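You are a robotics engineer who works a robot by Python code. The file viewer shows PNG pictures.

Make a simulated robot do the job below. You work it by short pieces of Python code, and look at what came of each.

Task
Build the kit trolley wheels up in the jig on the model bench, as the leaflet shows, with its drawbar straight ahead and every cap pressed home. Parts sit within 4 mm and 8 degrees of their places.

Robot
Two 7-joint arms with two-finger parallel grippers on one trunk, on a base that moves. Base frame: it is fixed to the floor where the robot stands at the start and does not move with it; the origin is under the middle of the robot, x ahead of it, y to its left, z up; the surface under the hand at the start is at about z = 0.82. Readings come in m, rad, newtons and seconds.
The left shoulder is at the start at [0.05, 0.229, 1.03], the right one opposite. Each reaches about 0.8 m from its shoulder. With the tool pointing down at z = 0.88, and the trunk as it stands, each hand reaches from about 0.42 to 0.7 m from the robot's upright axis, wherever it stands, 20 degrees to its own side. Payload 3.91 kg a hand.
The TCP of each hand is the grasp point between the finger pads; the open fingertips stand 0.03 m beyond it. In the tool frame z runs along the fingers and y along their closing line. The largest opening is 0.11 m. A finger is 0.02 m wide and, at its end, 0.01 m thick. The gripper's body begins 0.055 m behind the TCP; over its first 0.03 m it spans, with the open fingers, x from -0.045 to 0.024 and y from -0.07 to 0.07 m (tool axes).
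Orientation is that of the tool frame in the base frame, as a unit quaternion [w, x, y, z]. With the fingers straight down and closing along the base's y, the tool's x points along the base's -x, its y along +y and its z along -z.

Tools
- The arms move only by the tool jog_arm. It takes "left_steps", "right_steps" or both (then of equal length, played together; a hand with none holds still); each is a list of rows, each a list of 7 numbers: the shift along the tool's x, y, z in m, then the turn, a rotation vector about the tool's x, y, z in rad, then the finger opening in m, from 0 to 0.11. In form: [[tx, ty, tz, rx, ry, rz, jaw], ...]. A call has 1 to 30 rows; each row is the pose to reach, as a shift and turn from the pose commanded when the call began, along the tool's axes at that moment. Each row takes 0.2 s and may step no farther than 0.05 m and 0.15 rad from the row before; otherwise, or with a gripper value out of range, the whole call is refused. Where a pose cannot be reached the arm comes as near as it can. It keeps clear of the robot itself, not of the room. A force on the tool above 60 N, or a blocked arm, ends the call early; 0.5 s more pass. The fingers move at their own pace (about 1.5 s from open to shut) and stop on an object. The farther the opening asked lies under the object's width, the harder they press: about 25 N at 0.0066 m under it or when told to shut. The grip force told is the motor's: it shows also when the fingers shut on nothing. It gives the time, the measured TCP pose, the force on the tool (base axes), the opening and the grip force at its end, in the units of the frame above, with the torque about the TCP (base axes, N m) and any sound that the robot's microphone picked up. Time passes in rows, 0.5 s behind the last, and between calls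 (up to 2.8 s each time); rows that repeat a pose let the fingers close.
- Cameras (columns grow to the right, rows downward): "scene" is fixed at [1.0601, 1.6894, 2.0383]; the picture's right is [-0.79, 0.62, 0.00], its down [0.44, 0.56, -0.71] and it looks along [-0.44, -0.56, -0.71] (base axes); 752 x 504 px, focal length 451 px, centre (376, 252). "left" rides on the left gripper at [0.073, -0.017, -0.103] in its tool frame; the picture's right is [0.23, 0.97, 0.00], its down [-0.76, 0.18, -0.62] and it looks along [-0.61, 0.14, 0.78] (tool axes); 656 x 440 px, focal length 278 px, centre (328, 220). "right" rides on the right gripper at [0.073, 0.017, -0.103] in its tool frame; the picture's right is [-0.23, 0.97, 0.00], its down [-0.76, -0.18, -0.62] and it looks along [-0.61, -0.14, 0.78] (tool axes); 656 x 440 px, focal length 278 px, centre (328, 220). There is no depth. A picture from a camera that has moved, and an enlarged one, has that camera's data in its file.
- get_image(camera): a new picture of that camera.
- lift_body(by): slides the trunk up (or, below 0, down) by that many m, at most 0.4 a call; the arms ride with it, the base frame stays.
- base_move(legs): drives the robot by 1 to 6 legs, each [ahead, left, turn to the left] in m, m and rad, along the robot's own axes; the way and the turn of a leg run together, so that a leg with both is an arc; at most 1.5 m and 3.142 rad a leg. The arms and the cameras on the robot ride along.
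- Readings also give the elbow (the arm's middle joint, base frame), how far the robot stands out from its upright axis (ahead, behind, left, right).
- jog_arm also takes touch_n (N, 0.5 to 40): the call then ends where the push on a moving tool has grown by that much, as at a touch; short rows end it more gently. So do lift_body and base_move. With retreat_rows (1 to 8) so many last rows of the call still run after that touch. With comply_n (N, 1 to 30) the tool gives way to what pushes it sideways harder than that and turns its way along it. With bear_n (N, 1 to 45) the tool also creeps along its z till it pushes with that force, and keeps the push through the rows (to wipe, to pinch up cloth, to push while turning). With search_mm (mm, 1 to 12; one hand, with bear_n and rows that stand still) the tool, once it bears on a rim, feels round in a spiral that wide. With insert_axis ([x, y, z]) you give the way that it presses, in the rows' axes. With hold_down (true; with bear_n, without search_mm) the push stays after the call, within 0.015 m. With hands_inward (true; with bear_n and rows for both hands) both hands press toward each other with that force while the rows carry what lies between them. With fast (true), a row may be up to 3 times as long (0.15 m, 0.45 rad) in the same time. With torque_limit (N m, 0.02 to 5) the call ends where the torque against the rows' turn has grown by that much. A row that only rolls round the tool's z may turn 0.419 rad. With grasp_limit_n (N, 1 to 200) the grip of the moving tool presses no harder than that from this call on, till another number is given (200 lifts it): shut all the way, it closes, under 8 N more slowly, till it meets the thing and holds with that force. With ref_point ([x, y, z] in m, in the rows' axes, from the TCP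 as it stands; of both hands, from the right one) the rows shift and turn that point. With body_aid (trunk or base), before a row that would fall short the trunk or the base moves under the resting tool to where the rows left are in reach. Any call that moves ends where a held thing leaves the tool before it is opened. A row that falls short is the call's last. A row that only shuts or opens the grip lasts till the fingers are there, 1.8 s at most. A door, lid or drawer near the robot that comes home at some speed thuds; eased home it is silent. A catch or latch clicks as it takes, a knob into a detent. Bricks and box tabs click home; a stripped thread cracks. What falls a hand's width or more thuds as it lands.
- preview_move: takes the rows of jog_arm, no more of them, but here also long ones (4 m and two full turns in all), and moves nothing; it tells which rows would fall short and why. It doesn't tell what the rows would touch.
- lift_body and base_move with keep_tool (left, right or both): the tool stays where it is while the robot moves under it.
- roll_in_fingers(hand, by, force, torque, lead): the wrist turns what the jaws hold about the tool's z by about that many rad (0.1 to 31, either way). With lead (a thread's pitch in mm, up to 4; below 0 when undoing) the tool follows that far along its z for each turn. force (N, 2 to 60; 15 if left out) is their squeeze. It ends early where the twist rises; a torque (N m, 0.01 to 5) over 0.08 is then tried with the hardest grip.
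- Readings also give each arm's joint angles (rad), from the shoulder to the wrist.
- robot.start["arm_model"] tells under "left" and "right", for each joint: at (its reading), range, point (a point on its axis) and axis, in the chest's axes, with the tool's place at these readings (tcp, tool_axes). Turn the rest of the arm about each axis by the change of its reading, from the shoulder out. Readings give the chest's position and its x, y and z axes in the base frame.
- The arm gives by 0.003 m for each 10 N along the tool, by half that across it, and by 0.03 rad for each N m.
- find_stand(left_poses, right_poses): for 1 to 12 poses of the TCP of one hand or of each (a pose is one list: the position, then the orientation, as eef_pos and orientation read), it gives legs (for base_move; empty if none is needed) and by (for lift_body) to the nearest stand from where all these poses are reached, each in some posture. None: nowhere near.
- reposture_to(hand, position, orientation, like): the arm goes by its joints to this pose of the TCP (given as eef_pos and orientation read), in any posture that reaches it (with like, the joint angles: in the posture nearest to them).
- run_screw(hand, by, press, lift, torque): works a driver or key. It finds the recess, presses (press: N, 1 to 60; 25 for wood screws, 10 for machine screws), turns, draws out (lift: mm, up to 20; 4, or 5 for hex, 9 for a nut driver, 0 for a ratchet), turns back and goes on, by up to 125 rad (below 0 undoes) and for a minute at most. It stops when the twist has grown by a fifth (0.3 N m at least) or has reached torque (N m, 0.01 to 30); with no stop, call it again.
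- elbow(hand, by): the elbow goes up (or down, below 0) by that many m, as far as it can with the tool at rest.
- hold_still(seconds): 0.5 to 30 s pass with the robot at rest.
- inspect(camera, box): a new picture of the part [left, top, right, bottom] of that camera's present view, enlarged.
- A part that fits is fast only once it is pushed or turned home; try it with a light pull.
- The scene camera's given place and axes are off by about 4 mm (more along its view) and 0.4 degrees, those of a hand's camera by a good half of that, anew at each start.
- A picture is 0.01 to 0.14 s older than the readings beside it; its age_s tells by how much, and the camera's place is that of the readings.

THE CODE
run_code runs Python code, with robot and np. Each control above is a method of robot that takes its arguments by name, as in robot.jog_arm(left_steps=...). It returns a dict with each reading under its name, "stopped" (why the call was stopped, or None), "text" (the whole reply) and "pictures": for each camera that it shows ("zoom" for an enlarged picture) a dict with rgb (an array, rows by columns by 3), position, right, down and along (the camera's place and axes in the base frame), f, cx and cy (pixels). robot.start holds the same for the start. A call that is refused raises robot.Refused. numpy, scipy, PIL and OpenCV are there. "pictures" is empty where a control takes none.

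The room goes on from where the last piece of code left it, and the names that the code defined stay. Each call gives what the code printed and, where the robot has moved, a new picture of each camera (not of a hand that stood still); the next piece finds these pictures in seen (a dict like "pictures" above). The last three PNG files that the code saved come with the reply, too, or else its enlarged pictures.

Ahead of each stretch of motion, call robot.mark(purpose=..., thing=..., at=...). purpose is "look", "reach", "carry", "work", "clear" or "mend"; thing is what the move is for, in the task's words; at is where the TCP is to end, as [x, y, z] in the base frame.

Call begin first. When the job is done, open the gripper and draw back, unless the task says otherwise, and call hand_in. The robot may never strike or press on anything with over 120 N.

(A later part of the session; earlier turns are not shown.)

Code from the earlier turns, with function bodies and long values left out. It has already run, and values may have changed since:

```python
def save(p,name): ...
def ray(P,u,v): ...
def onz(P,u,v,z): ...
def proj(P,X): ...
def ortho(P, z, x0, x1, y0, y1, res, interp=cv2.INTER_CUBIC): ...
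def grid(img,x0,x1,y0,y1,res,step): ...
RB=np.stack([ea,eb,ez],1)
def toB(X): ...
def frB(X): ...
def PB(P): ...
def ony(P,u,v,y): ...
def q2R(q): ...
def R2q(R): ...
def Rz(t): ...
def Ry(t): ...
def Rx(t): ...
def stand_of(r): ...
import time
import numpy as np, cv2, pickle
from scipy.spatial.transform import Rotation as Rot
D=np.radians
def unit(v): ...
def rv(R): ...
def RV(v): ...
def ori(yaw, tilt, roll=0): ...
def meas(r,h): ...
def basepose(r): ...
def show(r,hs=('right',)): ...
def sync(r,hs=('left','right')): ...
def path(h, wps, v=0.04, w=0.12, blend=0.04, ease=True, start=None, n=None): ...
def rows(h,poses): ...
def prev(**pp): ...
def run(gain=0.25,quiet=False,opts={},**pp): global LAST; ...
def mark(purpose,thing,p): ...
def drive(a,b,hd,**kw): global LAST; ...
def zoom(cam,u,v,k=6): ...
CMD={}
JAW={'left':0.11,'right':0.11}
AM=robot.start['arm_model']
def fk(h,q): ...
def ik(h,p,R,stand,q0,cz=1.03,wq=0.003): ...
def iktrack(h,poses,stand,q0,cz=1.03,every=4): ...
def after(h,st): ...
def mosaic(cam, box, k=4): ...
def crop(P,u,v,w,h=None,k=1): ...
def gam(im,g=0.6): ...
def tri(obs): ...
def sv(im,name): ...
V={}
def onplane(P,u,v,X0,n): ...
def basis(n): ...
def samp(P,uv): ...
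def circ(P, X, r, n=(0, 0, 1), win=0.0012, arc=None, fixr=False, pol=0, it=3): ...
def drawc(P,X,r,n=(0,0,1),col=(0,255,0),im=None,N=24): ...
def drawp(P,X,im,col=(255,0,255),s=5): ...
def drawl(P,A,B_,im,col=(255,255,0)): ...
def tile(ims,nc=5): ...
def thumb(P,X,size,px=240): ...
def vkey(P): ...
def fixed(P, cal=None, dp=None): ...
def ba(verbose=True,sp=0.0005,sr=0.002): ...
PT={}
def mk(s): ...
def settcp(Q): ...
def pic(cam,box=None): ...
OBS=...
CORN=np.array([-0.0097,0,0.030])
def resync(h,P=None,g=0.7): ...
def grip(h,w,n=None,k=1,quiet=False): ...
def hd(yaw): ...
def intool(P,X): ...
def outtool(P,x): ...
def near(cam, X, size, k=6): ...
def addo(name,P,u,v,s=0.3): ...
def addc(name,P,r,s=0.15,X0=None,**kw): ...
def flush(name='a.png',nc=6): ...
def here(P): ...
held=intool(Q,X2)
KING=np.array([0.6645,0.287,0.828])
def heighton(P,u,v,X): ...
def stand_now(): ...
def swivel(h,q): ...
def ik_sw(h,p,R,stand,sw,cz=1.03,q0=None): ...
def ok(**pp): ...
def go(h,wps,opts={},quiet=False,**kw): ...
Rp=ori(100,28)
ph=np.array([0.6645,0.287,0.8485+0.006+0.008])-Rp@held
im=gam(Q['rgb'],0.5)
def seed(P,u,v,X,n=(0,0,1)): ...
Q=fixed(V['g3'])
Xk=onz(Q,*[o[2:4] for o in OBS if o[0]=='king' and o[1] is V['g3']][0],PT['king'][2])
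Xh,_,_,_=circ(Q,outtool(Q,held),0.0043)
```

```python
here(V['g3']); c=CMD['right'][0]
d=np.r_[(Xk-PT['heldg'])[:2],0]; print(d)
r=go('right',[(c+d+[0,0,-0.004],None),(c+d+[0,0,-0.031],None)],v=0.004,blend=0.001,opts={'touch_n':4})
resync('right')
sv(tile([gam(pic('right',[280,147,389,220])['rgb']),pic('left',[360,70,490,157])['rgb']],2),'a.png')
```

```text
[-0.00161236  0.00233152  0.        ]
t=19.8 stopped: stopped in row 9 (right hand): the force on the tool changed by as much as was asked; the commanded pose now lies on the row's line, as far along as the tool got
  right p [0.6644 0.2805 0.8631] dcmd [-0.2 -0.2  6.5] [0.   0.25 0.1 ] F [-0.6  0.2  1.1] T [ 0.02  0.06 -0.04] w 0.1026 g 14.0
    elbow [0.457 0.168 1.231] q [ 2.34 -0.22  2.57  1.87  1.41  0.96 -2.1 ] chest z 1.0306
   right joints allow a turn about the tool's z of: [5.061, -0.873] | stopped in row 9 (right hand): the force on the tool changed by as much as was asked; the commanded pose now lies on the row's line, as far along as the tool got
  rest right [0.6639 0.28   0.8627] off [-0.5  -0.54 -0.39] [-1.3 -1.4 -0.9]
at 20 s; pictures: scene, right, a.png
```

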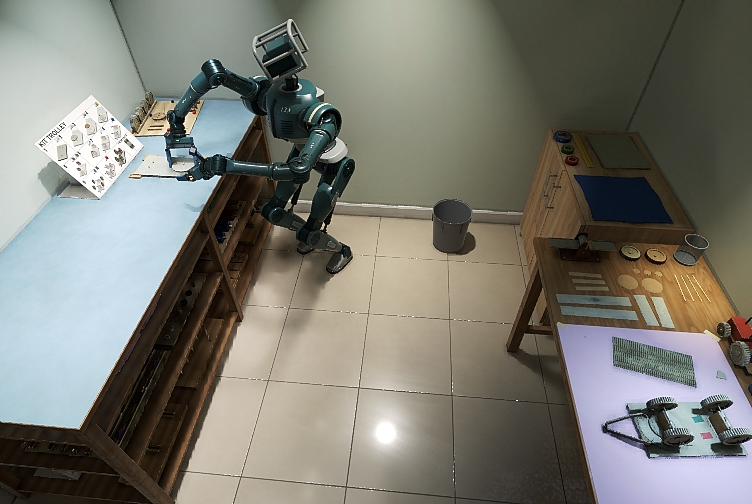

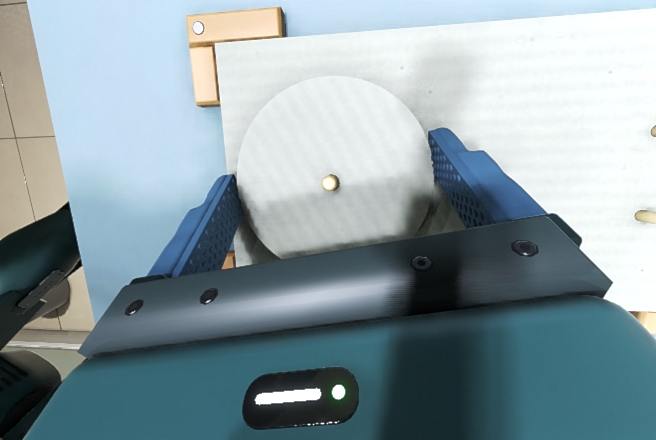

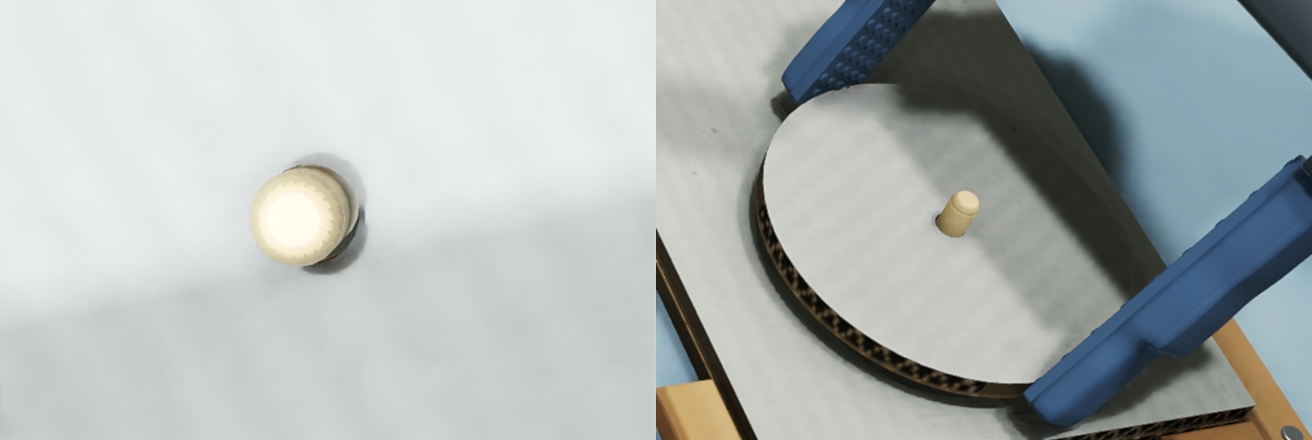

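```python
c,R=CMD['right']
mark('clear','grey disc',[0.70,0.20,1.0])
P_=[(c,R,0.11)]*2; JAW['right']=0.11
P_+=path('right',[(c+[0,0,0.04],None),([0.70,0.20,1.0],ori(90,28))],blend=0.02)
if ok(right=P_): r=run(gain=0,right=P_); resync('right')
V['l2d']=mosaic('left',[350,40,510,185],6); sv(V['l2d'],'b.png')
st=stand_now()
for sw in(-100,-120):
    q,e,el=ik_sw('right',[0.90,-0.13,1.0],ori(10,28),st,sw,q0=[1.8,1.6,-1.8,1.4,-1.7,1.1,0.5]); print(sw,np.round(q,2),e,np.round(el,2))
```

```text
t=22.3 stopped: None
  right p [0.7005 0.2002 1.0002] dcmd [0.5 0.2 0.2] [ 0.38 -0.07  0.05] F [ 0.7 -1.  -0.7] T [-0.01  0.01 -0.02] w 0.11 g 0.1
    elbow [0.42  0.118 1.288] q [ 2.6  -0.23  2.29  1.89  1.15  1.2  -1.86] chest z 1.0306
   right joints allow a turn about the tool's z of: [1.92, -1.222]
  rest right [0.6989 0.2011 0.9996] off [-1.07  1.12 -0.39] [ 5.3 -1.3 -0.9]
-100 [ 0.81  2.07 -0.8   1.51 -1.43  1.21  0.4 ] 2.4020660436146137e-11 [ 0.55 -0.29  1.13]
-120 [ 0.5   2.23 -0.8   1.51 -1.14  0.98  0.33] 7.267807957219351e-10 [ 0.54 -0.26  1.19]
at 22 s; pictures: scene, right, b.png
```

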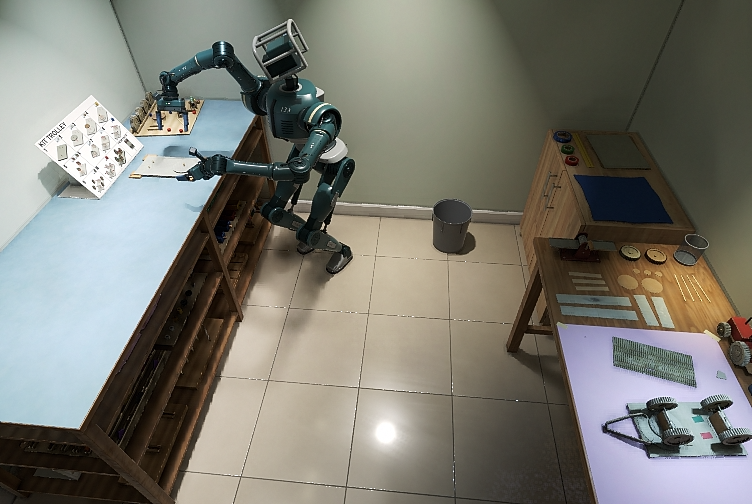

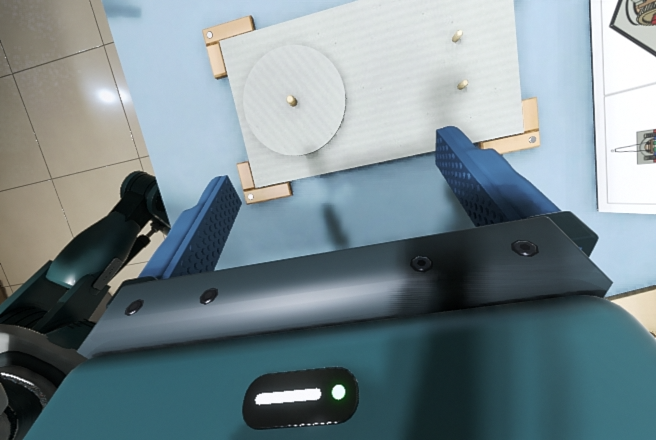

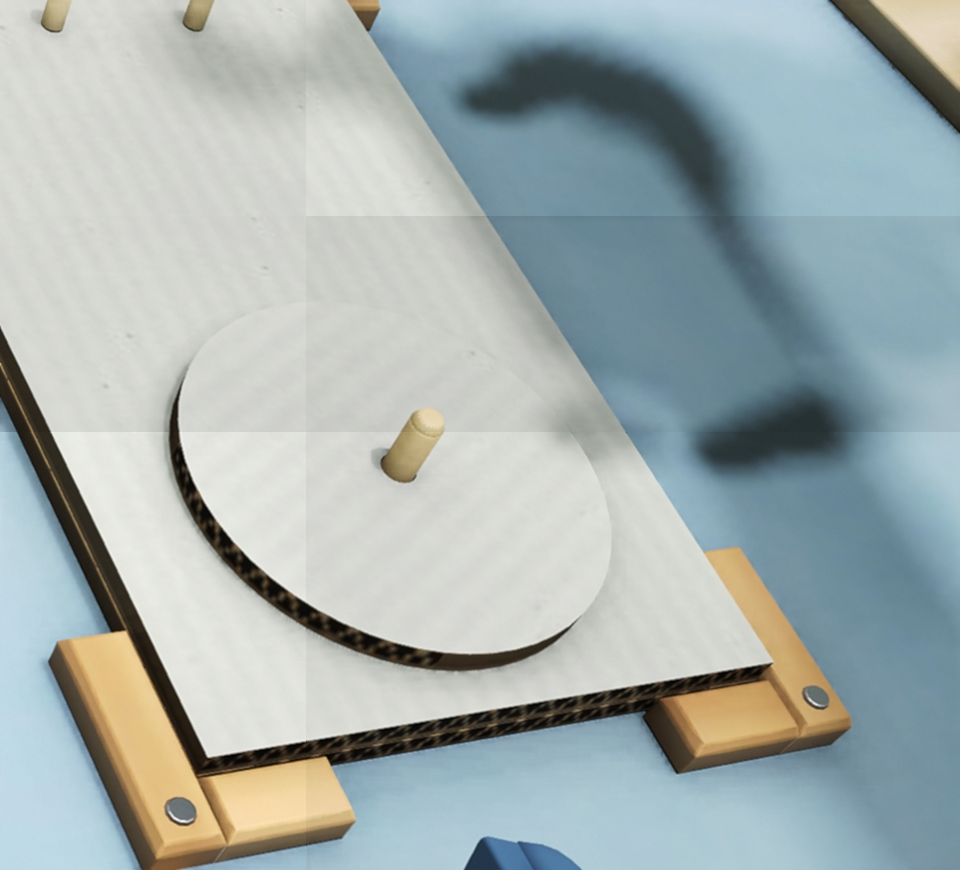

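```python
V['r4']=mosaic('right',[195,0,550,210],4)
def simseq(h,seq,stand,q0,cz=1.03,start=None):
    q=np.array(q0,float); cur=start; lo,hi=np.array(AM[h]['range']).T
    for nm,p,R in seq:
        if cur is None: cur=(np.array(p),R)
        worst=0; mg=9; zmin=9; bmin=9
        for pp,RR,_ in path(h,[(p,R)],start=cur,ease=False,v=0.03,w=0.1):
            q,e,el=ik(h,pp,RR,stand,q,cz); worst=max(worst,e); mg=min(mg,np.min(np.minimum(q-lo,hi-q))); zmin=min(zmin,el[2]); bmin=min(bmin,el[1])
        cur=(np.array(p),R)
        print('%-9s'%nm,'err %.4f margin %.2f'%(worst,mg),np.round(q,2),'elbow',np.round(el,2),'min z %.2f b %.2f'%(zmin,bmin),'sw %.0f'%swivel(h,q))
    return q
seq=[('pre',[0.90,-0.13,1.0],ori(10,28)),('brown',[0.968,-0.143,0.865],ori(20,28)),('up',[0.85,0,0.95],ori(15,28)),('king',[0.657,0.287,0.87],ori(11,28)),
('up',[0.8,0,0.97],ori(60,10)),('yellow',[0.861,-0.34,0.857],ori(98,-8)),('up',[0.8,0,0.97],ori(95,0)),('king',[0.663,0.287,0.87],ori(90,-8)),
('red',[0.86,-0.19,0.895],ori(29,28)),('rear',[0.815,0.287,0.90],ori(0,28)),('green',[0.83,-0.29,0.885],ori(24,28)),('front',[0.655,0.287,0.90],ori(0,28)),
('drawbar',[0.91,-0.28,0.86],ori(100,-10)),('db',[0.60,0.287,0.88],ori(0,-10)),('axle1',[0.86,-0.13,0.86],ori(134,30)),('in',[0.823,0.22,0.93],ori(90,30)),('axle2',[0.975,-0.2,0.86],ori(-66,30)),('in',[0.663,0.22,0.93],ori(90,30))]
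for q0 in ([1.6,1.9,-1.6,1.5,-1.7,1.4,0.5],[0.8,2.07,-0.8,1.5,-1.43,1.2,0.4]):
    simseq('right',seq,st,q0); print()
```

```text
pre       err 0.0000 margin 0.39 [ 1.73  1.83 -1.22  1.51 -1.85  1.61  0.38] elbow [ 0.58 -0.28  1.03] min z 1.03 b -0.28 sw -67
brown     err 0.0000 margin 0.48 [ 1.66  1.77 -1.62  1.19 -1.61  1.11  0.03] elbow [ 0.6  -0.26  1.03] min z 1.03 b -0.28 sw -88
up        err 0.0000 margin 0.50 [ 1.71  1.75 -1.4   1.83 -1.85  1.51  0.74] elbow [ 0.6  -0.26  1.03] min z 1.03 b -0.28 sw -78
king      err 0.0000 margin 0.30 [ 1.56  0.89 -1.53  1.93 -2.04  1.71  1.77] elbow [ 0.68 -0.01  1.03] min z 1.03 b -0.25 sw -89
up        err 0.0000 margin 0.18 [ 1.75  1.68 -1.32  1.7  -1.52  1.82 -0.06] elbow [ 0.62 -0.24  1.03] min z 1.03 b -0.24 sw -72
yellow    err 0.0000 margin 0.17 [ 1.6   1.95 -1.52  1.01 -1.76  1.61 -1.69] elbow [ 0.56 -0.3   1.03] min z 1.02 b -0.31 sw -86
up        err 0.0003 margin 0.02 [ 1.68  1.58 -1.26  1.61 -1.56  1.99 -0.67] elbow [ 0.63 -0.22  1.04] min z 1.03 b -0.30 sw -73
king      err 0.0000 margin 0.04 [ 1.53  0.8  -1.42  1.52 -1.59  1.83  0.1 ] elbow [0.67 0.02 1.02] min z 1.02 b -0.21 sw -84
red       err 0.0000 margin 0.20 [ 1.62  2.16 -1.48  1.61 -1.54  1.21 -0.1 ] elbow [ 0.5  -0.33  1.02] min z 1.02 b -0.33 sw -84
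rear      err 0.0000 margin 0.38 [ 1.58  0.88 -1.46  1.39 -2.07  1.63  1.43] elbow [ 0.68 -0.01  1.03] min z 1.03 b -0.33 sw -85
green     err 0.0000 margin 0.24 [ 1.68  2.33 -1.5   1.53 -1.53  1.25 -0.28] elbow [ 0.45 -0.35  1.01] min z 1.01 b -0.35 sw -81
front     err 0.0000 margin 0.15 [ 1.6   0.82 -1.48  1.87 -1.98  1.86  1.92] elbow [0.67 0.01 1.04] min z 1.01 b -0.35 sw -87
drawbar   err 0.0000 margin 0.18 [ 1.5   1.74 -1.45  0.88 -1.76  1.6  -1.65] elbow [ 0.6  -0.26  1.03] min z 1.03 b -0.29 sw -88
db        err 0.0000 margin 0.19 [ 1.57  0.88 -1.46  1.7  -1.38  1.65  1.8 ] elbow [ 0.68 -0.01  1.03] min z 1.03 b -0.27 sw -86
axle1     err 0.0000 margin 0.17 [ 1.53  1.62 -1.56  0.83 -1.11  1.84 -2.12] elbow [ 0.63 -0.23  1.03] min z 1.03 b -0.27 sw -92
in        err 0.0000 margin 0.22 [ 1.66  1.27 -1.48  1.41 -1.33  1.28 -0.49] elbow [ 0.67 -0.13  1.04] min z 1.03 b -0.23 sw -83
axle2     err 0.0000 margin 0.49 [ 1.57  1.49 -1.59  0.87 -2.08  1.52  1.51] elbow [ 0.65 -0.19  1.03] min z 1.03 b -0.24 sw -91
in        err 0.0000 margin 0.38 [ 1.68  1.41 -1.47  2.06 -1.48  1.22  0.05] elbow [ 0.66 -0.17  1.04] min z 1.03 b -0.28 sw -84

pre       err 0.0000 margin 0.50 [ 0.8   2.07 -0.79  1.51 -1.42  1.21  0.4 ] elbow [ 0.55 -0.29  1.13] min z 1.13 b -0.29 sw -100
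brown     err 0.0000 margin 0.53 [ 0.84  1.81 -1.09  1.19 -1.33  0.92  0.01] elbow [ 0.6  -0.26  1.08] min z 1.08 b -0.28 sw -107
up        err 0.0000 margin 0.63 [ 0.75  1.9  -0.69  1.83 -1.66  1.24  0.79] elbow [ 0.58 -0.26  1.11] min z 1.09 b -0.27 sw -98
king      err 0.0000 margin 0.02 [ 1.1   0.78 -0.95  1.93 -2.33  1.99  1.57] elbow [0.66 0.   0.93] min z 0.93 b -0.26 sw -65
up        err 0.0000 margin 0.05 [ 1.03  1.75 -0.71  1.7  -1.42  1.7  -0.07] elbow [ 0.61 -0.25  1.06] min z 0.94 b -0.25 sw -81
yellow    err 0.0000 margin 0.34 [ 1.08  1.97 -1.4   1.01 -1.4   1.41 -1.69] elbow [ 0.56 -0.29  1.08] min z 1.07 b -0.30 sw -109
up        err 0.0000 margin 0.02 [ 1.1   1.58 -0.68  1.61 -1.55  1.98 -0.67] elbow [ 0.63 -0.22  1.04] min z 1.04 b -0.30 sw -73
king      err 0.0001 margin 0.02 [ 1.33  0.76 -1.12  1.52 -1.75  1.98  0.09] elbow [0.67 0.02 0.98] min z 0.98 b -0.21 sw -71
red       err 0.0000 margin 0.05 [ 1.33  2.18 -1.4   1.61 -1.38  1.04 -0.12] elbow [ 0.5  -0.33  1.07] min z 0.98 b -0.33 sw -97
rear      err 0.0000 margin 0.28 [ 1.4   0.85 -1.18  1.39 -2.23  1.73  1.36] elbow [ 0.67 -0.    1.  ] min z 1.00 b -0.33 sw -74
green     err 0.0000 margin 0.23 [ 1.49  2.34 -1.5   1.53 -1.38  1.11 -0.29] elbow [ 0.45 -0.35  1.05] min z 1.00 b -0.35 sw -92
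front     err 0.0000 margin 0.04 [ 1.43  0.8  -1.27  1.87 -2.09  1.97  1.86] elbow [0.67 0.01 1.  ] min z 1.00 b -0.35 sw -78
drawbar   err 0.0000 margin 0.08 [ 1.26  1.75 -1.31  0.88 -1.67  1.56 -1.64] elbow [ 0.6  -0.26  1.05] min z 1.00 b -0.29 sw -94
db        err 0.0000 margin 0.18 [ 1.42  0.86 -1.25  1.7  -1.47  1.75  1.82] elbow [ 0.68 -0.    1.  ] min z 1.00 b -0.27 sw -78
axle1     err 0.0000 margin 0.18 [ 1.31  1.62 -1.37  0.83 -1.08  1.83 -2.12] elbow [ 0.63 -0.23  1.03] min z 1.00 b -0.27 sw -93
in        err 0.0000 margin 0.24 [ 1.5   1.26 -1.27  1.41 -1.4   1.33 -0.47] elbow [ 0.67 -0.13  1.03] min z 1.03 b -0.23 sw -79
axle2     err 0.0000 margin 0.48 [ 1.39  1.49 -1.38  0.87 -2.11  1.53  1.5 ] elbow [ 0.65 -0.19  1.03] min z 1.03 b -0.25 sw -89
in        err 0.0000 margin 0.38 [ 1.5   1.4  -1.27  2.06 -1.5   1.26  0.05] elbow [ 0.66 -0.17  1.03] min z 1.03 b -0.28 sw -82
at 22 s; pictures: 203_zoom.png, 204_zoom.png, 205_zoom.png
```

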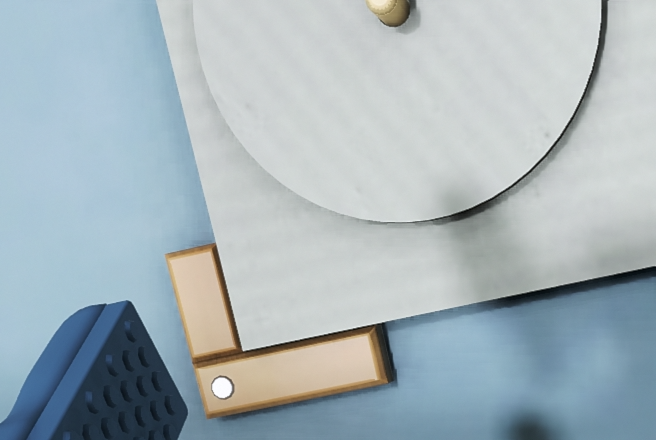

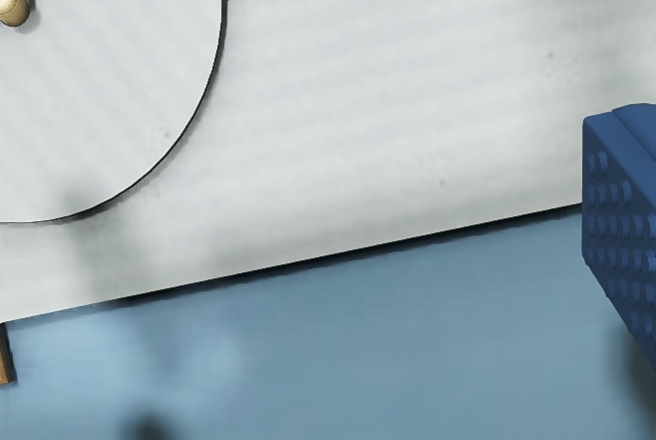

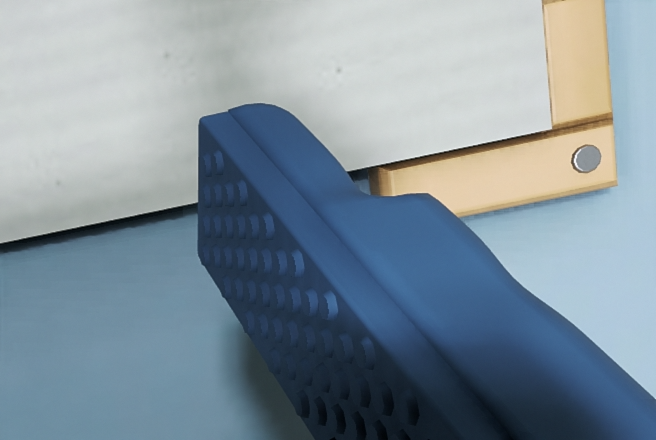

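```python
pt=np.array([0.90,-0.10,1.0]); Rt=ori(10,25)
q,e,el=ik_sw('right',pt,Rt,st,-90,q0=[1.57,1.8,-1.57,1.4,-1.7,1.3,0.4]); print(np.round(q,2),e,el)
mark('reach','brown disc',pt)
try:
    r=robot.reposture_to(hand='right',position=[float(x) for x in frB(pt)],orientation=R2q(RB@Rt),like=[float(x) for x in q]); LAST=r; CMD['right']=[pt,Rt]; show(r); resync('right')
except robot.Refused as ex: print('refused',ex)
```

```text
[ 0.87  1.92 -0.69  1.48 -1.56  1.4   0.47] 1.0071513056914067e-09 [ 0.57604276 -0.27407169  1.1030173 ]
refused it found no way there; nothing moved
at 22 s; pictures: scene
```

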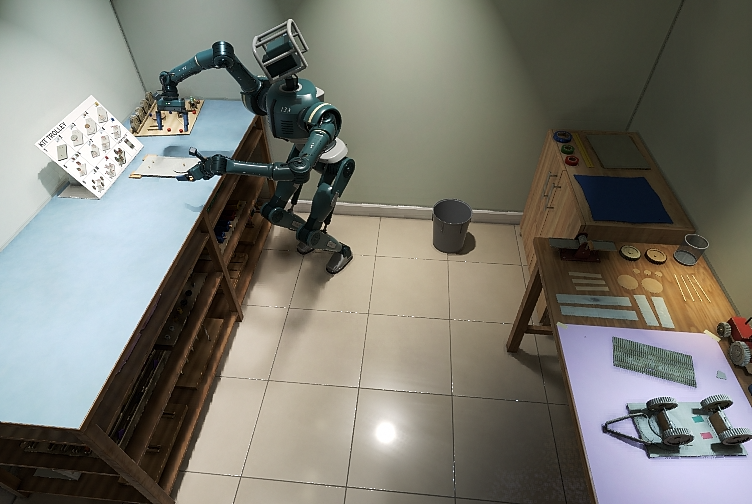

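```python
def fkv(h,Qs):
    m=AM[h]; N=len(Qs); R=np.tile(np.eye(3),(N,1,1)); t=np.zeros((N,3)); pts=[]
    for i in range(7):
        pt=np.array(m['point'][i]); pts.append(R@pt+t)
        Ri=Rot.from_rotvec(unit(m['axis'][i])[None]*(Qs[:,i]-m['at'][i])[:,None]).as_matrix()
        t=np.einsum('nij,nj->ni',R,pt-Ri@pt)+t; R=R@Ri
    return R@np.array(m['tcp'])+t,R@np.array(m['tool_axes']).T,pts
def world(X,st,cz=1.03): return X@Rz(D(st[2])).T+[st[0],st[1],cz]
def segcost(qa,qb,h='right'):
    Qs=qa+np.linspace(0,1,17)[:,None]*(qb-qa); p,R,pts=fkv(h,Qs); P=world(p,st)
    d=P[-1]-P[0]; t=np.clip((P-P[0])@d/(d@d+1e-9),0,1); dev=np.linalg.norm(P-P[0]-t[:,None]*d,axis=1).max()
    sink=min(P[0,2],P[-1,2])-P[:,2].min()
    cam=p+R@np.array([0.085,0,-0.1]); tip=p+R@np.array([0,0,0.03])
    loc=np.concatenate([pts[3],(pts[3]+pts[5])/2,pts[5],cam,tip,p-R[:,:,2]*0.07]); A=world(loc,st)
    pen=np.maximum(0.97-A[:,2],0).max()+np.maximum(-0.27-A[:,1],0).max()+np.maximum(A[:,0]-1.0,0).max()
    lf=(A[:,0]-0.93)*0.82-(A[:,2]-0.82)*0.57; pen+=np.where(A[:,1]>0.0,np.maximum(lf+0.13,0),0).max()
    pen+=np.maximum(0.30-np.hypot(loc[:,0]-0.03,loc[:,1]),0).max()
    pen+=np.maximum(A[:,1]-0.33,0).max()
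    return dev,sink,pen,np.linalg.norm(np.diff(P,axis=0),axis=1).sum()
qa=np.array(LAST['right_joint angles']); qb,e,el=ik('right',pt,Rt,st,np.array([1.6,1.8,-1.55,1.4,-1.75,1.4,0.3])); print(np.round(qb,2),e,el)
lo,hi=np.array(AM['right']['range']).T
from scipy.optimize import differential_evolution
def tot(x,K):
    qs=[qa]+list(x.reshape(K,7))+[qb]; c=0
    for a,b in zip(qs,qs[1:]):
        dev,sink,pen,L=segcost(a,b); c+=30*max(dev-0.16,0)+30*max(sink-0.03,0)+30*pen+L+0.15*np.abs(b-a).max()
    return c
t=time.time()
o=differential_evolution(tot,list(zip(lo+0.15,hi-0.15)),args=(1,),maxiter=80,popsize=10,seed=1,polish=False)
print(o.fun,np.round(o.x,2),time.time()-t); print(segcost(qa,o.x),segcost(o.x,qb)); print(world(fk('right',o.x)[0],st))
sv(np.zeros((8,8,3),np.uint8),'a.png')
```

```text
[ 1.76  1.75 -1.25  1.48 -1.86  1.68  0.43] 2.54014653233521e-05 [ 0.60104436 -0.26099217  1.02925237]
3.0507809102012615 [ 1.53  0.5   0.67  0.28 -0.07  1.85 -1.17] 2.8288466930389404
(np.float64(0.15690583007797937), np.float64(0.0), np.float64(0.04464964898114704), np.float64(0.5905379938456432)) (np.float64(0.14711504131211822), np.float64(0.0), np.float64(0.0), np.float64(0.5901312664589363))
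[0.8869675  0.05121207 1.21569731]
at 22 s; pictures: a.png
```

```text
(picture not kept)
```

```python
o2=differential_evolution(tot,list(zip([1.2,0,-0.5,0.35,-1.5,-1.8,-2],[2.2,1.3,1.5,0.8,1.2,1.85,1])),args=(1,),maxiter=150,popsize=12,seed=2,polish=False); qm=o2.x; print(o2.fun,np.round(qm,2),segcost(qa,qm),segcost(qm,qb))
for a,b in((qa,qm),(qm,qb)):
    Qs=a+np.linspace(0,1,7)[:,None]*(b-a); p,R,pts=fkv('right',Qs)
    for i in range(7): print('tcp',np.round(world(p[i],st),2),'cam',np.round(world(p[i]+R[i]@[0.085,0,-0.1],st),2),'wrist',np.round(world(pts[5][i],st),2),'elbow',np.round(world(pts[3][i],st),2))
```

```text
3.0648192087906105 [ 1.54  0.44  0.75  0.36 -0.11  1.84 -0.65] (np.float64(0.1598555693621865), np.float64(0.0), np.float64(0.04464964898114704), np.float64(0.5748699444929221)) (np.float64(0.1545331969343585), np.float64(0.0), np.float64(0.0), np.float64(0.6198376144010066))
tcp [0.7 0.2 1. ] cam [0.7  0.23 1.13] wrist [0.7  0.11 1.17] elbow [0.42 0.12 1.28]
tcp [0.78 0.12 1.01] cam [0.79 0.18 1.13] wrist [0.76 0.08 1.2 ] elbow [0.47 0.13 1.26]
tcp [0.83 0.02 1.04] cam [0.86 0.12 1.13] wrist [0.81 0.06 1.22] elbow [0.52 0.14 1.22]
tcp [ 0.85 -0.05  1.09] cam [0.91 0.06 1.14] wrist [0.85 0.06 1.25] elbow [0.57 0.14 1.18]
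tcp [ 0.86 -0.08  1.17] cam [0.94 0.03 1.16] wrist [0.88 0.09 1.24] elbow [0.6  0.13 1.13]
tcp [ 0.87 -0.04  1.23] cam [0.96 0.04 1.18] wrist [0.9  0.15 1.19] elbow [0.63 0.11 1.08]
tcp [0.88 0.05 1.22] cam [0.98 0.09 1.15] wrist [0.93 0.18 1.09] elbow [0.65 0.09 1.04]
tcp [0.88 0.05 1.22] cam [0.98 0.09 1.15] wrist [0.93 0.18 1.09] elbow [0.65 0.09 1.04]
tcp [0.81 0.03 1.32] cam [0.94 0.01 1.29] wrist [0.94 0.06 1.18] elbow [0.67 0.03 1.05]
tcp [0.77 0.06 1.34] cam [0.88 0.   1.37] wrist [ 0.91 -0.03  1.25] elbow [ 0.68 -0.03  1.06]
tcp [0.79 0.09 1.29] cam [0.87 0.02 1.37] wrist [ 0.87 -0.08  1.29] elbow [ 0.68 -0.09  1.06]
tcp [0.84 0.08 1.21] cam [0.89 0.02 1.31] wrist [ 0.84 -0.09  1.29] elbow [ 0.66 -0.15  1.06]
tcp [0.89 0.   1.1 ] cam [ 0.92 -0.02  1.23] wrist [ 0.83 -0.1   1.25] elbow [ 0.64 -0.21  1.05]
tcp [ 0.9 -0.1  1. ] cam [ 0.93 -0.09  1.13] wrist [ 0.82 -0.11  1.17] elbow [ 0.6  -0.26  1.03]
at 22 s; pictures: none, as the robot has not moved
```

```python
def repost(h,q,pose=None):
    global LAST
    p,R,_=fk(h,q); st_=stand_now(); p=world(p,st_,LAST['chest position'][2]); R=Rz(D(st_[2]))@R
    if pose: p,R=pose
    r=robot.reposture_to(hand=h,position=[float(x) for x in frB(p)],orientation=R2q(RB@R),like=[float(x) for x in q]); LAST=r; CMD[h]=[np.array(p),R]; show(r,(h,)); return r
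mark('reach','brown disc',pt)
try:
    r=repost('right',qm)
    if not r['stopped']: r=repost('right',qb,(pt,Rt))
    resync('right')
except robot.Refused as ex: print('refused',ex)
```

```text
refused it found no way there; nothing moved
at 22 s; pictures: scene
```

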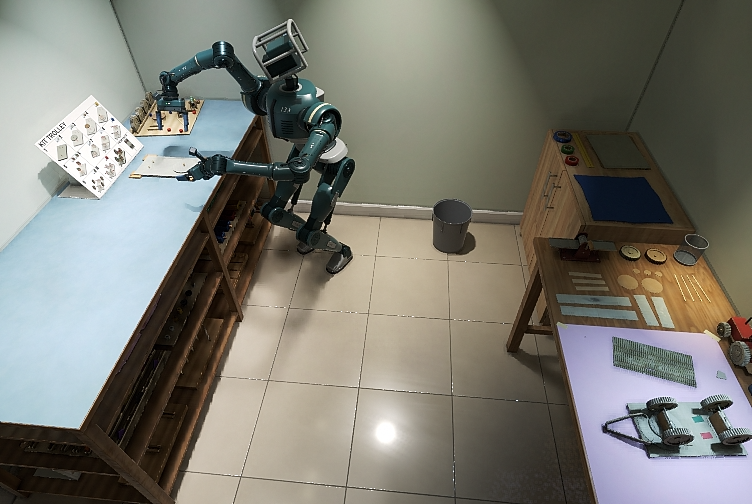

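```python
def tot(x,K):
    qs=[qa]+list(x.reshape(K,7))+[qb]; c=0
    for i,(a,b) in enumerate(zip(qs,qs[1:])):
        dev,sink,pen,L=segcost(a,b); c+=30*max(dev-0.13,0)+30*max(sink-0.02,0)+30*pen+L+0.15*np.abs(b-a).max()
    return c
l_=[1.2,0.2,-1.6,0.4,-2,-1.2,-2.2]; h_=[2.4,1.6,2.3,1.2,1.5,1.2,1.2]
o3=differential_evolution(tot,list(zip(l_*2,h_*2)),args=(2,),maxiter=250,popsize=10,seed=3,polish=False); qs=[qa]+list(o3.x.reshape(2,7))+[qb]; print(o3.fun)
for a,b in zip(qs,qs[1:]):
    print(np.round(b,2),np.round(segcost(a,b),3))
    Qs=a+np.linspace(0,1,4)[:,None]*(b-a); p,R,pts=fkv('right',Qs)
    for i in range(1,4): print('   tcp',np.round(world(p[i],st),2),'cam',np.round(world(p[i]+R[i]@[0.085,0,-0.1],st),2),'wrist',np.round(world(pts[5][i],st),2),'elbow',np.round(world(pts[3][i],st),2))
```

```text
2.960655910929563
[ 1.7   0.21  1.1   0.66  0.12  1.16 -1.69] [0.122 0.    0.045 0.51 ]
   tcp [0.84 0.07 1.03] cam [0.82 0.16 1.12] wrist [0.79 0.08 1.21] elbow [0.5  0.14 1.23]
   tcp [ 0.92 -0.03  1.13] cam [0.9  0.1  1.12] wrist [0.85 0.11 1.24] elbow [0.56 0.15 1.16]
   tcp [0.97 0.03 1.23] cam [0.95 0.1  1.13] wrist [0.88 0.19 1.18] elbow [0.61 0.14 1.08]
[ 1.21  1.12  0.19  0.55 -0.67  1.17 -0.96] [0.082 0.    0.    0.194]
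   tcp [ 0.95 -0.04  1.29] cam [ 0.98 -0.04  1.16] wrist [0.94 0.08 1.14] elbow [0.66 0.07 1.03]
   tcp [ 0.96 -0.03  1.3 ] cam [ 0.98 -0.11  1.2 ] wrist [ 0.96 -0.03  1.11] elbow [ 0.68 -0.02  1.01]
   tcp [ 0.99 -0.02  1.23] cam [ 1.   -0.15  1.21] wrist [ 0.96 -0.14  1.1 ] elbow [ 0.67 -0.11  1.  ]
[ 1.76  1.75 -1.25  1.48 -1.86  1.68  0.43] [0.086 0.    0.    0.372]
   tcp [0.93 0.04 1.23] cam [ 0.94 -0.07  1.3 ] wrist [ 0.9  -0.15  1.22] elbow [ 0.66 -0.16  1.03]
   tcp [0.92 0.   1.12] cam [ 0.94 -0.04  1.24] wrist [ 0.85 -0.13  1.24] elbow [ 0.64 -0.21  1.04]
   tcp [ 0.9 -0.1  1. ] cam [ 0.93 -0.09  1.13] wrist [ 0.82 -0.11  1.17] elbow [ 0.6  -0.26  1.03]
at 22 s; pictures: none, as the robot has not moved
```

```python
mark('reach','brown disc',pt)
for i,q in enumerate(qs[1:]):
    try:
        r=repost('right',q,(pt,Rt) if i==2 else None)
        if r['stopped'] or np.abs(np.array(r['right_joint angles'])-q).max()>0.6: print('differs'); break
    except robot.Refused as ex: print(i,'refused',ex); break
resync('right')
```

```text
0 refused it found no way there; nothing moved
  rest right [0.6989 0.2011 0.9996] off [-0.32  0.34 -0.12] [ 1.6 -0.4 -0.3]
at 22 s; pictures: scene
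```

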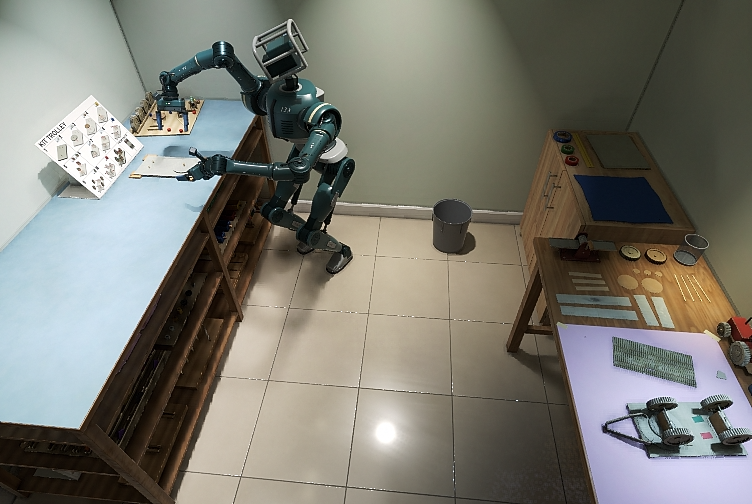

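```python
def cart(qs,n=8):
    out=[]
    for a,b in zip(qs,qs[1:]):
        Qs=a+np.linspace(0,1,n+1)[1:,None]*(b-a); p,R,_=fkv('right',Qs)
        out+=[(world(p[i],st),Rz(D(st[2]))@R[i],0.11) for i in range(n)]
    return out
for QQ,n in((qs,8),([qa,qm,qb],12)):
    C=cart(QQ,n); iktrack('right',cart(QQ,n*3),st,qa,every=8)
    tail=[(np.array([0.68,0.25,0.95]),ori(5,28),0.11),(np.array([0.657,0.287,0.88]),ori(0,28),0.11)]
    print(prev(right=C+tail))
```

```text
0 [0.718 0.186 1.001] err 0.0000 [ 2.57 -0.21  2.24  1.84  1.1   1.19 -1.85] elbow [0.43 0.12 1.28]
8 [0.853 0.048 1.036] err 0.0000 [ 2.3  -0.06  1.89  1.43  0.71  1.16 -1.77] elbow [0.51 0.14 1.23]
16 [ 0.928 -0.035  1.146] err 0.0000 [ 2.01  0.08  1.53  1.01  0.32  1.15 -1.69] elbow [0.57 0.15 1.16]
24 [0.965 0.018 1.241] err 0.0000 [ 1.72  0.23  1.17  0.65 -0.05  1.16 -1.62] elbow [0.61 0.14 1.08]
32 [ 0.954 -0.038  1.293] err 0.0000 [ 1.55  0.52  0.86  0.62 -0.31  1.17 -1.38] elbow [0.66 0.06 1.04]
40 [ 0.961 -0.024  1.296] err 0.0000 [ 1.37  0.82  0.56  0.58 -0.57  1.18 -1.14] elbow [ 0.68 -0.02  1.01]
48 [ 0.983 -0.007  1.243] err 0.0000 [ 1.24  1.11  0.24  0.59 -0.85  1.22 -0.87] elbow [ 0.68 -0.11  1.01]
56 [0.929 0.039 1.218] err 0.0000 [ 1.36  1.31 -0.2   0.9  -1.21  1.41 -0.42] elbow [ 0.66 -0.15  1.03]
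64 [ 0.92  -0.009  1.106] err 0.0000 [ 1.22  1.56 -0.45  1.21 -1.52  1.54  0.02] elbow [ 0.63 -0.22  1.04]
71 [ 0.9 -0.1  1. ] err 0.0000 [ 1.05  1.86 -0.77  1.48 -1.65  1.49  0.46] elbow [ 0.58 -0.27  1.08]
right hand would fall short: row 12 (row 12: the arm is stretched; short by 0.009 m and 5.445 rad; another posture of the arm reaches the last pose; with body_aid the robot looks for a place from which the rows are in reach)
0 [0.712 0.188 1.001] err 0.0000 [ 2.58 -0.21  2.25  1.84  1.11  1.21 -1.82] elbow [0.43 0.12 1.28]
8 [0.805 0.07  1.02 ] err 0.0000 [ 2.37 -0.05  1.94  1.51  0.79  1.34 -1.53] elbow [0.5  0.13 1.25]
16 [ 0.85  -0.045  1.084] err 0.0000 [ 2.14  0.09  1.63  1.17  0.48  1.48 -1.24] elbow [0.56 0.13 1.2 ]
24 [ 0.862 -0.078  1.181] err 0.0000 [ 1.91  0.22  1.31  0.83  0.17  1.64 -0.97] elbow [0.6  0.13 1.13]
32 [0.871 0.004 1.234] err 0.0000 [ 1.66  0.36  1.    0.49 -0.14  1.79 -0.71] elbow [0.64 0.1  1.06]
40 [0.823 0.032 1.306] err 0.0000 [ 1.6   0.59  0.62  0.52 -0.5   1.84 -0.46] elbow [0.66 0.05 1.05]
48 [0.773 0.071 1.334] err 0.0000 [ 1.63  0.84  0.2   0.77 -0.91  1.84 -0.21] elbow [ 0.68 -0.02  1.06]
56 [0.811 0.092 1.253] err 0.0000 [ 1.59  1.09 -0.13  1.02 -1.33  1.86  0.02] elbow [ 0.68 -0.09  1.05]
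64 [0.88  0.019 1.121] err 0.0000 [ 1.29  1.42 -0.32  1.26 -1.63  1.8   0.22] elbow [ 0.65 -0.18  1.03]
71 [ 0.9 -0.1  1. ] err 0.0000 [ 1.06  1.86 -0.77  1.48 -1.65  1.49  0.46] elbow [ 0.58 -0.27  1.08]
right hand would fall short: row 13, 14, 15, 16, 17, 18, 25, 26 (row 13: joint 6 at its end (1 is at the shoulder); short by 0.037 m and 3.229 rad; another posture of the arm reaches the last pose; with body_aid the robot looks for a place from which the rows are in reach)
at 22 s; pictures: scene
```

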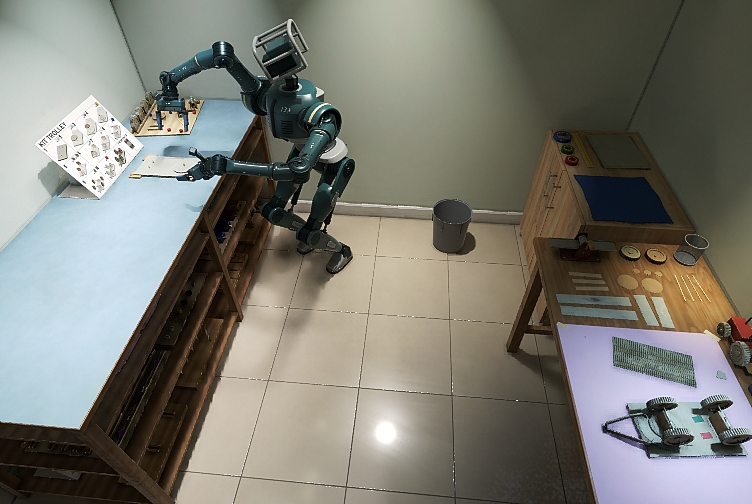

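```python
def rows(h,poses):
    p0,R0_=CMD[h]; out=[]; last=np.zeros(3)
    for p,R,j in poses:
        w=rv(R0_.T@R); a=np.linalg.norm(w)
        if a>1e-6:
            w2=w-2*np.pi*w/a
            if np.linalg.norm(w2-last)<np.linalg.norm(w-last): w=w2
        last=w; out.append([float(x) for x in np.r_[R0_.T@(p-p0),w,j]])
    return out
from scipy.interpolate import CubicSpline
cs=CubicSpline([0,1.15,1.9,3.1],np.array(qs),bc_type='natural')
Qs=cs(np.linspace(0,3.1,400)); p,R,_=fkv('right',Qs); Pw=world(p,st); Rw=np.array([Rz(D(st[2]))@x for x in R])
Pw=Pw+np.linspace(1,0,400)[:,None]*(CMD['right'][0]-Pw[0])
ds=np.maximum(np.linalg.norm(np.diff(Pw,axis=0),axis=1)/0.04,[np.linalg.norm(rv(b@a.T))/0.125 for a,b in zip(Rw,Rw[1:])]); S=np.r_[0,np.cumsum(ds)]
N=int(np.ceil(S[-1])); idx=np.searchsorted(S,np.linspace(0,S[-1],N+1)[1:]-1e-9); SW=[(Pw[i],Rw[i],0.11) for i in idx]; SW[-1]=(pt,Rt,0.11); print(N)
print(prev(right=SW[1::2]+tail))
qe=iktrack('right',SW,st,qa,every=6)
```

```text
54
every row is in reach
0 [0.732 0.188 1.008] err 0.0000 [ 2.55 -0.21  2.23  1.78  1.07  1.19 -1.85] elbow [0.43 0.12 1.28]
6 [0.862 0.119 1.085] err 0.0000 [ 2.3  -0.15  1.91  1.29  0.66  1.15 -1.84] elbow [0.48 0.16 1.23]
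12 [0.93  0.071 1.172] err 0.0000 [ 2.03 -0.04  1.59  0.91  0.3   1.16 -1.78] elbow [0.54 0.17 1.17]
18 [0.964 0.035 1.23 ] err 0.0000 [ 1.77  0.17  1.27  0.66 -0.02  1.16 -1.65] elbow [0.6  0.15 1.1 ]
24 [0.982 0.003 1.256] err 0.0000 [ 1.53  0.48  0.94  0.53 -0.32  1.17 -1.44] elbow [0.65 0.08 1.03]
30 [ 0.992 -0.011  1.256] err 0.0000 [ 1.34  0.81  0.62  0.5  -0.61  1.18 -1.18] elbow [ 0.68 -0.02  1.  ]
36 [ 0.995 -0.017  1.228] err 0.0000 [ 1.23  1.12  0.27  0.56 -0.91  1.22 -0.87] elbow [ 0.67 -0.11  1.  ]
42 [ 0.984 -0.029  1.168] err 0.0000 [ 1.17  1.39 -0.08  0.74 -1.22  1.33 -0.49] elbow [ 0.65 -0.18  1.03]
48 [ 0.951 -0.064  1.079] err 0.0000 [ 0.95  1.71 -0.42  1.08 -1.31  1.37 -0.07] elbow [ 0.61 -0.24  1.06]
53 [ 0.9 -0.1  1. ] err 0.0000 [ 0.8   1.95 -0.67  1.48 -1.52  1.36  0.47] elbow [ 0.57 -0.27  1.11]
at 22 s; pictures: scene
```

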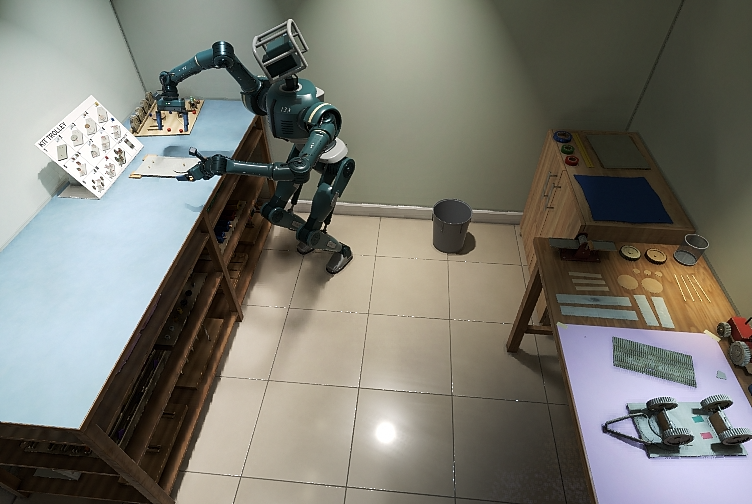

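```python
Rg=ori(12,28); BR=PT['brownh'].copy()
pg=BR+[0,0,-0.0055]-0.002*hd(12)-Rg@CORN
tailp=path('right',[(pg+[0,0,0.04],Rg,0.086)],start=SW[-1],ease=False,v=0.028)
ALL=SW+tailp
mark('reach','brown disc',pg)
def runsplit(h,P_,n):
    for i in range(0,len(P_),n):
        seg=P_[i:i+n]
        if not ok(**{h:seg}): return None
        r=run(gain=0,**{h:seg})
        if r['stopped']: return r
    return r
print(len(ALL)); r=runsplit('right',ALL,20); resync('right')
V['r5']=mosaic('right',[150,0,560,270],4); sv(V['r5'],'a.png')
```

```text
59
t=26.8 stopped: None
  right p [0.9701 0.027  1.237 ] dcmd [ 1.6 -1.1  0.2] [-0.24 -0.36  0.31] F [0.4 0.7 0.2] T [0.01 0.02 0.02] w 0.11 g 0.0
    elbow [0.611 0.141 1.077] q [ 1.71  0.22  1.18  0.64 -0.05  1.15 -1.62] chest z 1.0306
   right joints allow a turn about the tool's z of: [4.887, -1.571]
t=31.3 stopped: None
  right p [ 0.992  -0.0214  1.2029] dcmd [ 0.5 -0.5  1. ] [-0.26 -0.06  0.12] F [-0.4  0.1  0.5] T [-0.01 -0.05 -0.03] w 0.11 g 0.0
    elbow [ 0.666 -0.146  1.014] q [ 1.26  1.27  0.03  0.62 -1.06  1.27 -0.68] chest z 1.0248
   right joints allow a turn about the tool's z of: [3.665, -2.269]
t=35.6 stopped: None
  right p [ 0.9708 -0.1475  0.9103] dcmd [ 3.3 -1.6  2.5] [-0.12 -0.05  0.01] F [-0.2  0.4 -0.4] T [-0.02 -0.03  0.02] w 0.0869 g 0.0
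    elbow [ 0.598 -0.263  1.072] q [ 0.94  1.82 -1.    1.2  -1.52  1.1   0.2 ] chest z 1.0274
   right joints allow a turn about the tool's z of: [2.793, -3.142]
  rest right [ 0.9702 -0.1485  0.9095] off [ 2.72 -2.64  1.69] [-0.3  0.2  1.5]
at 36 s; pictures: scene, right, a.png
```

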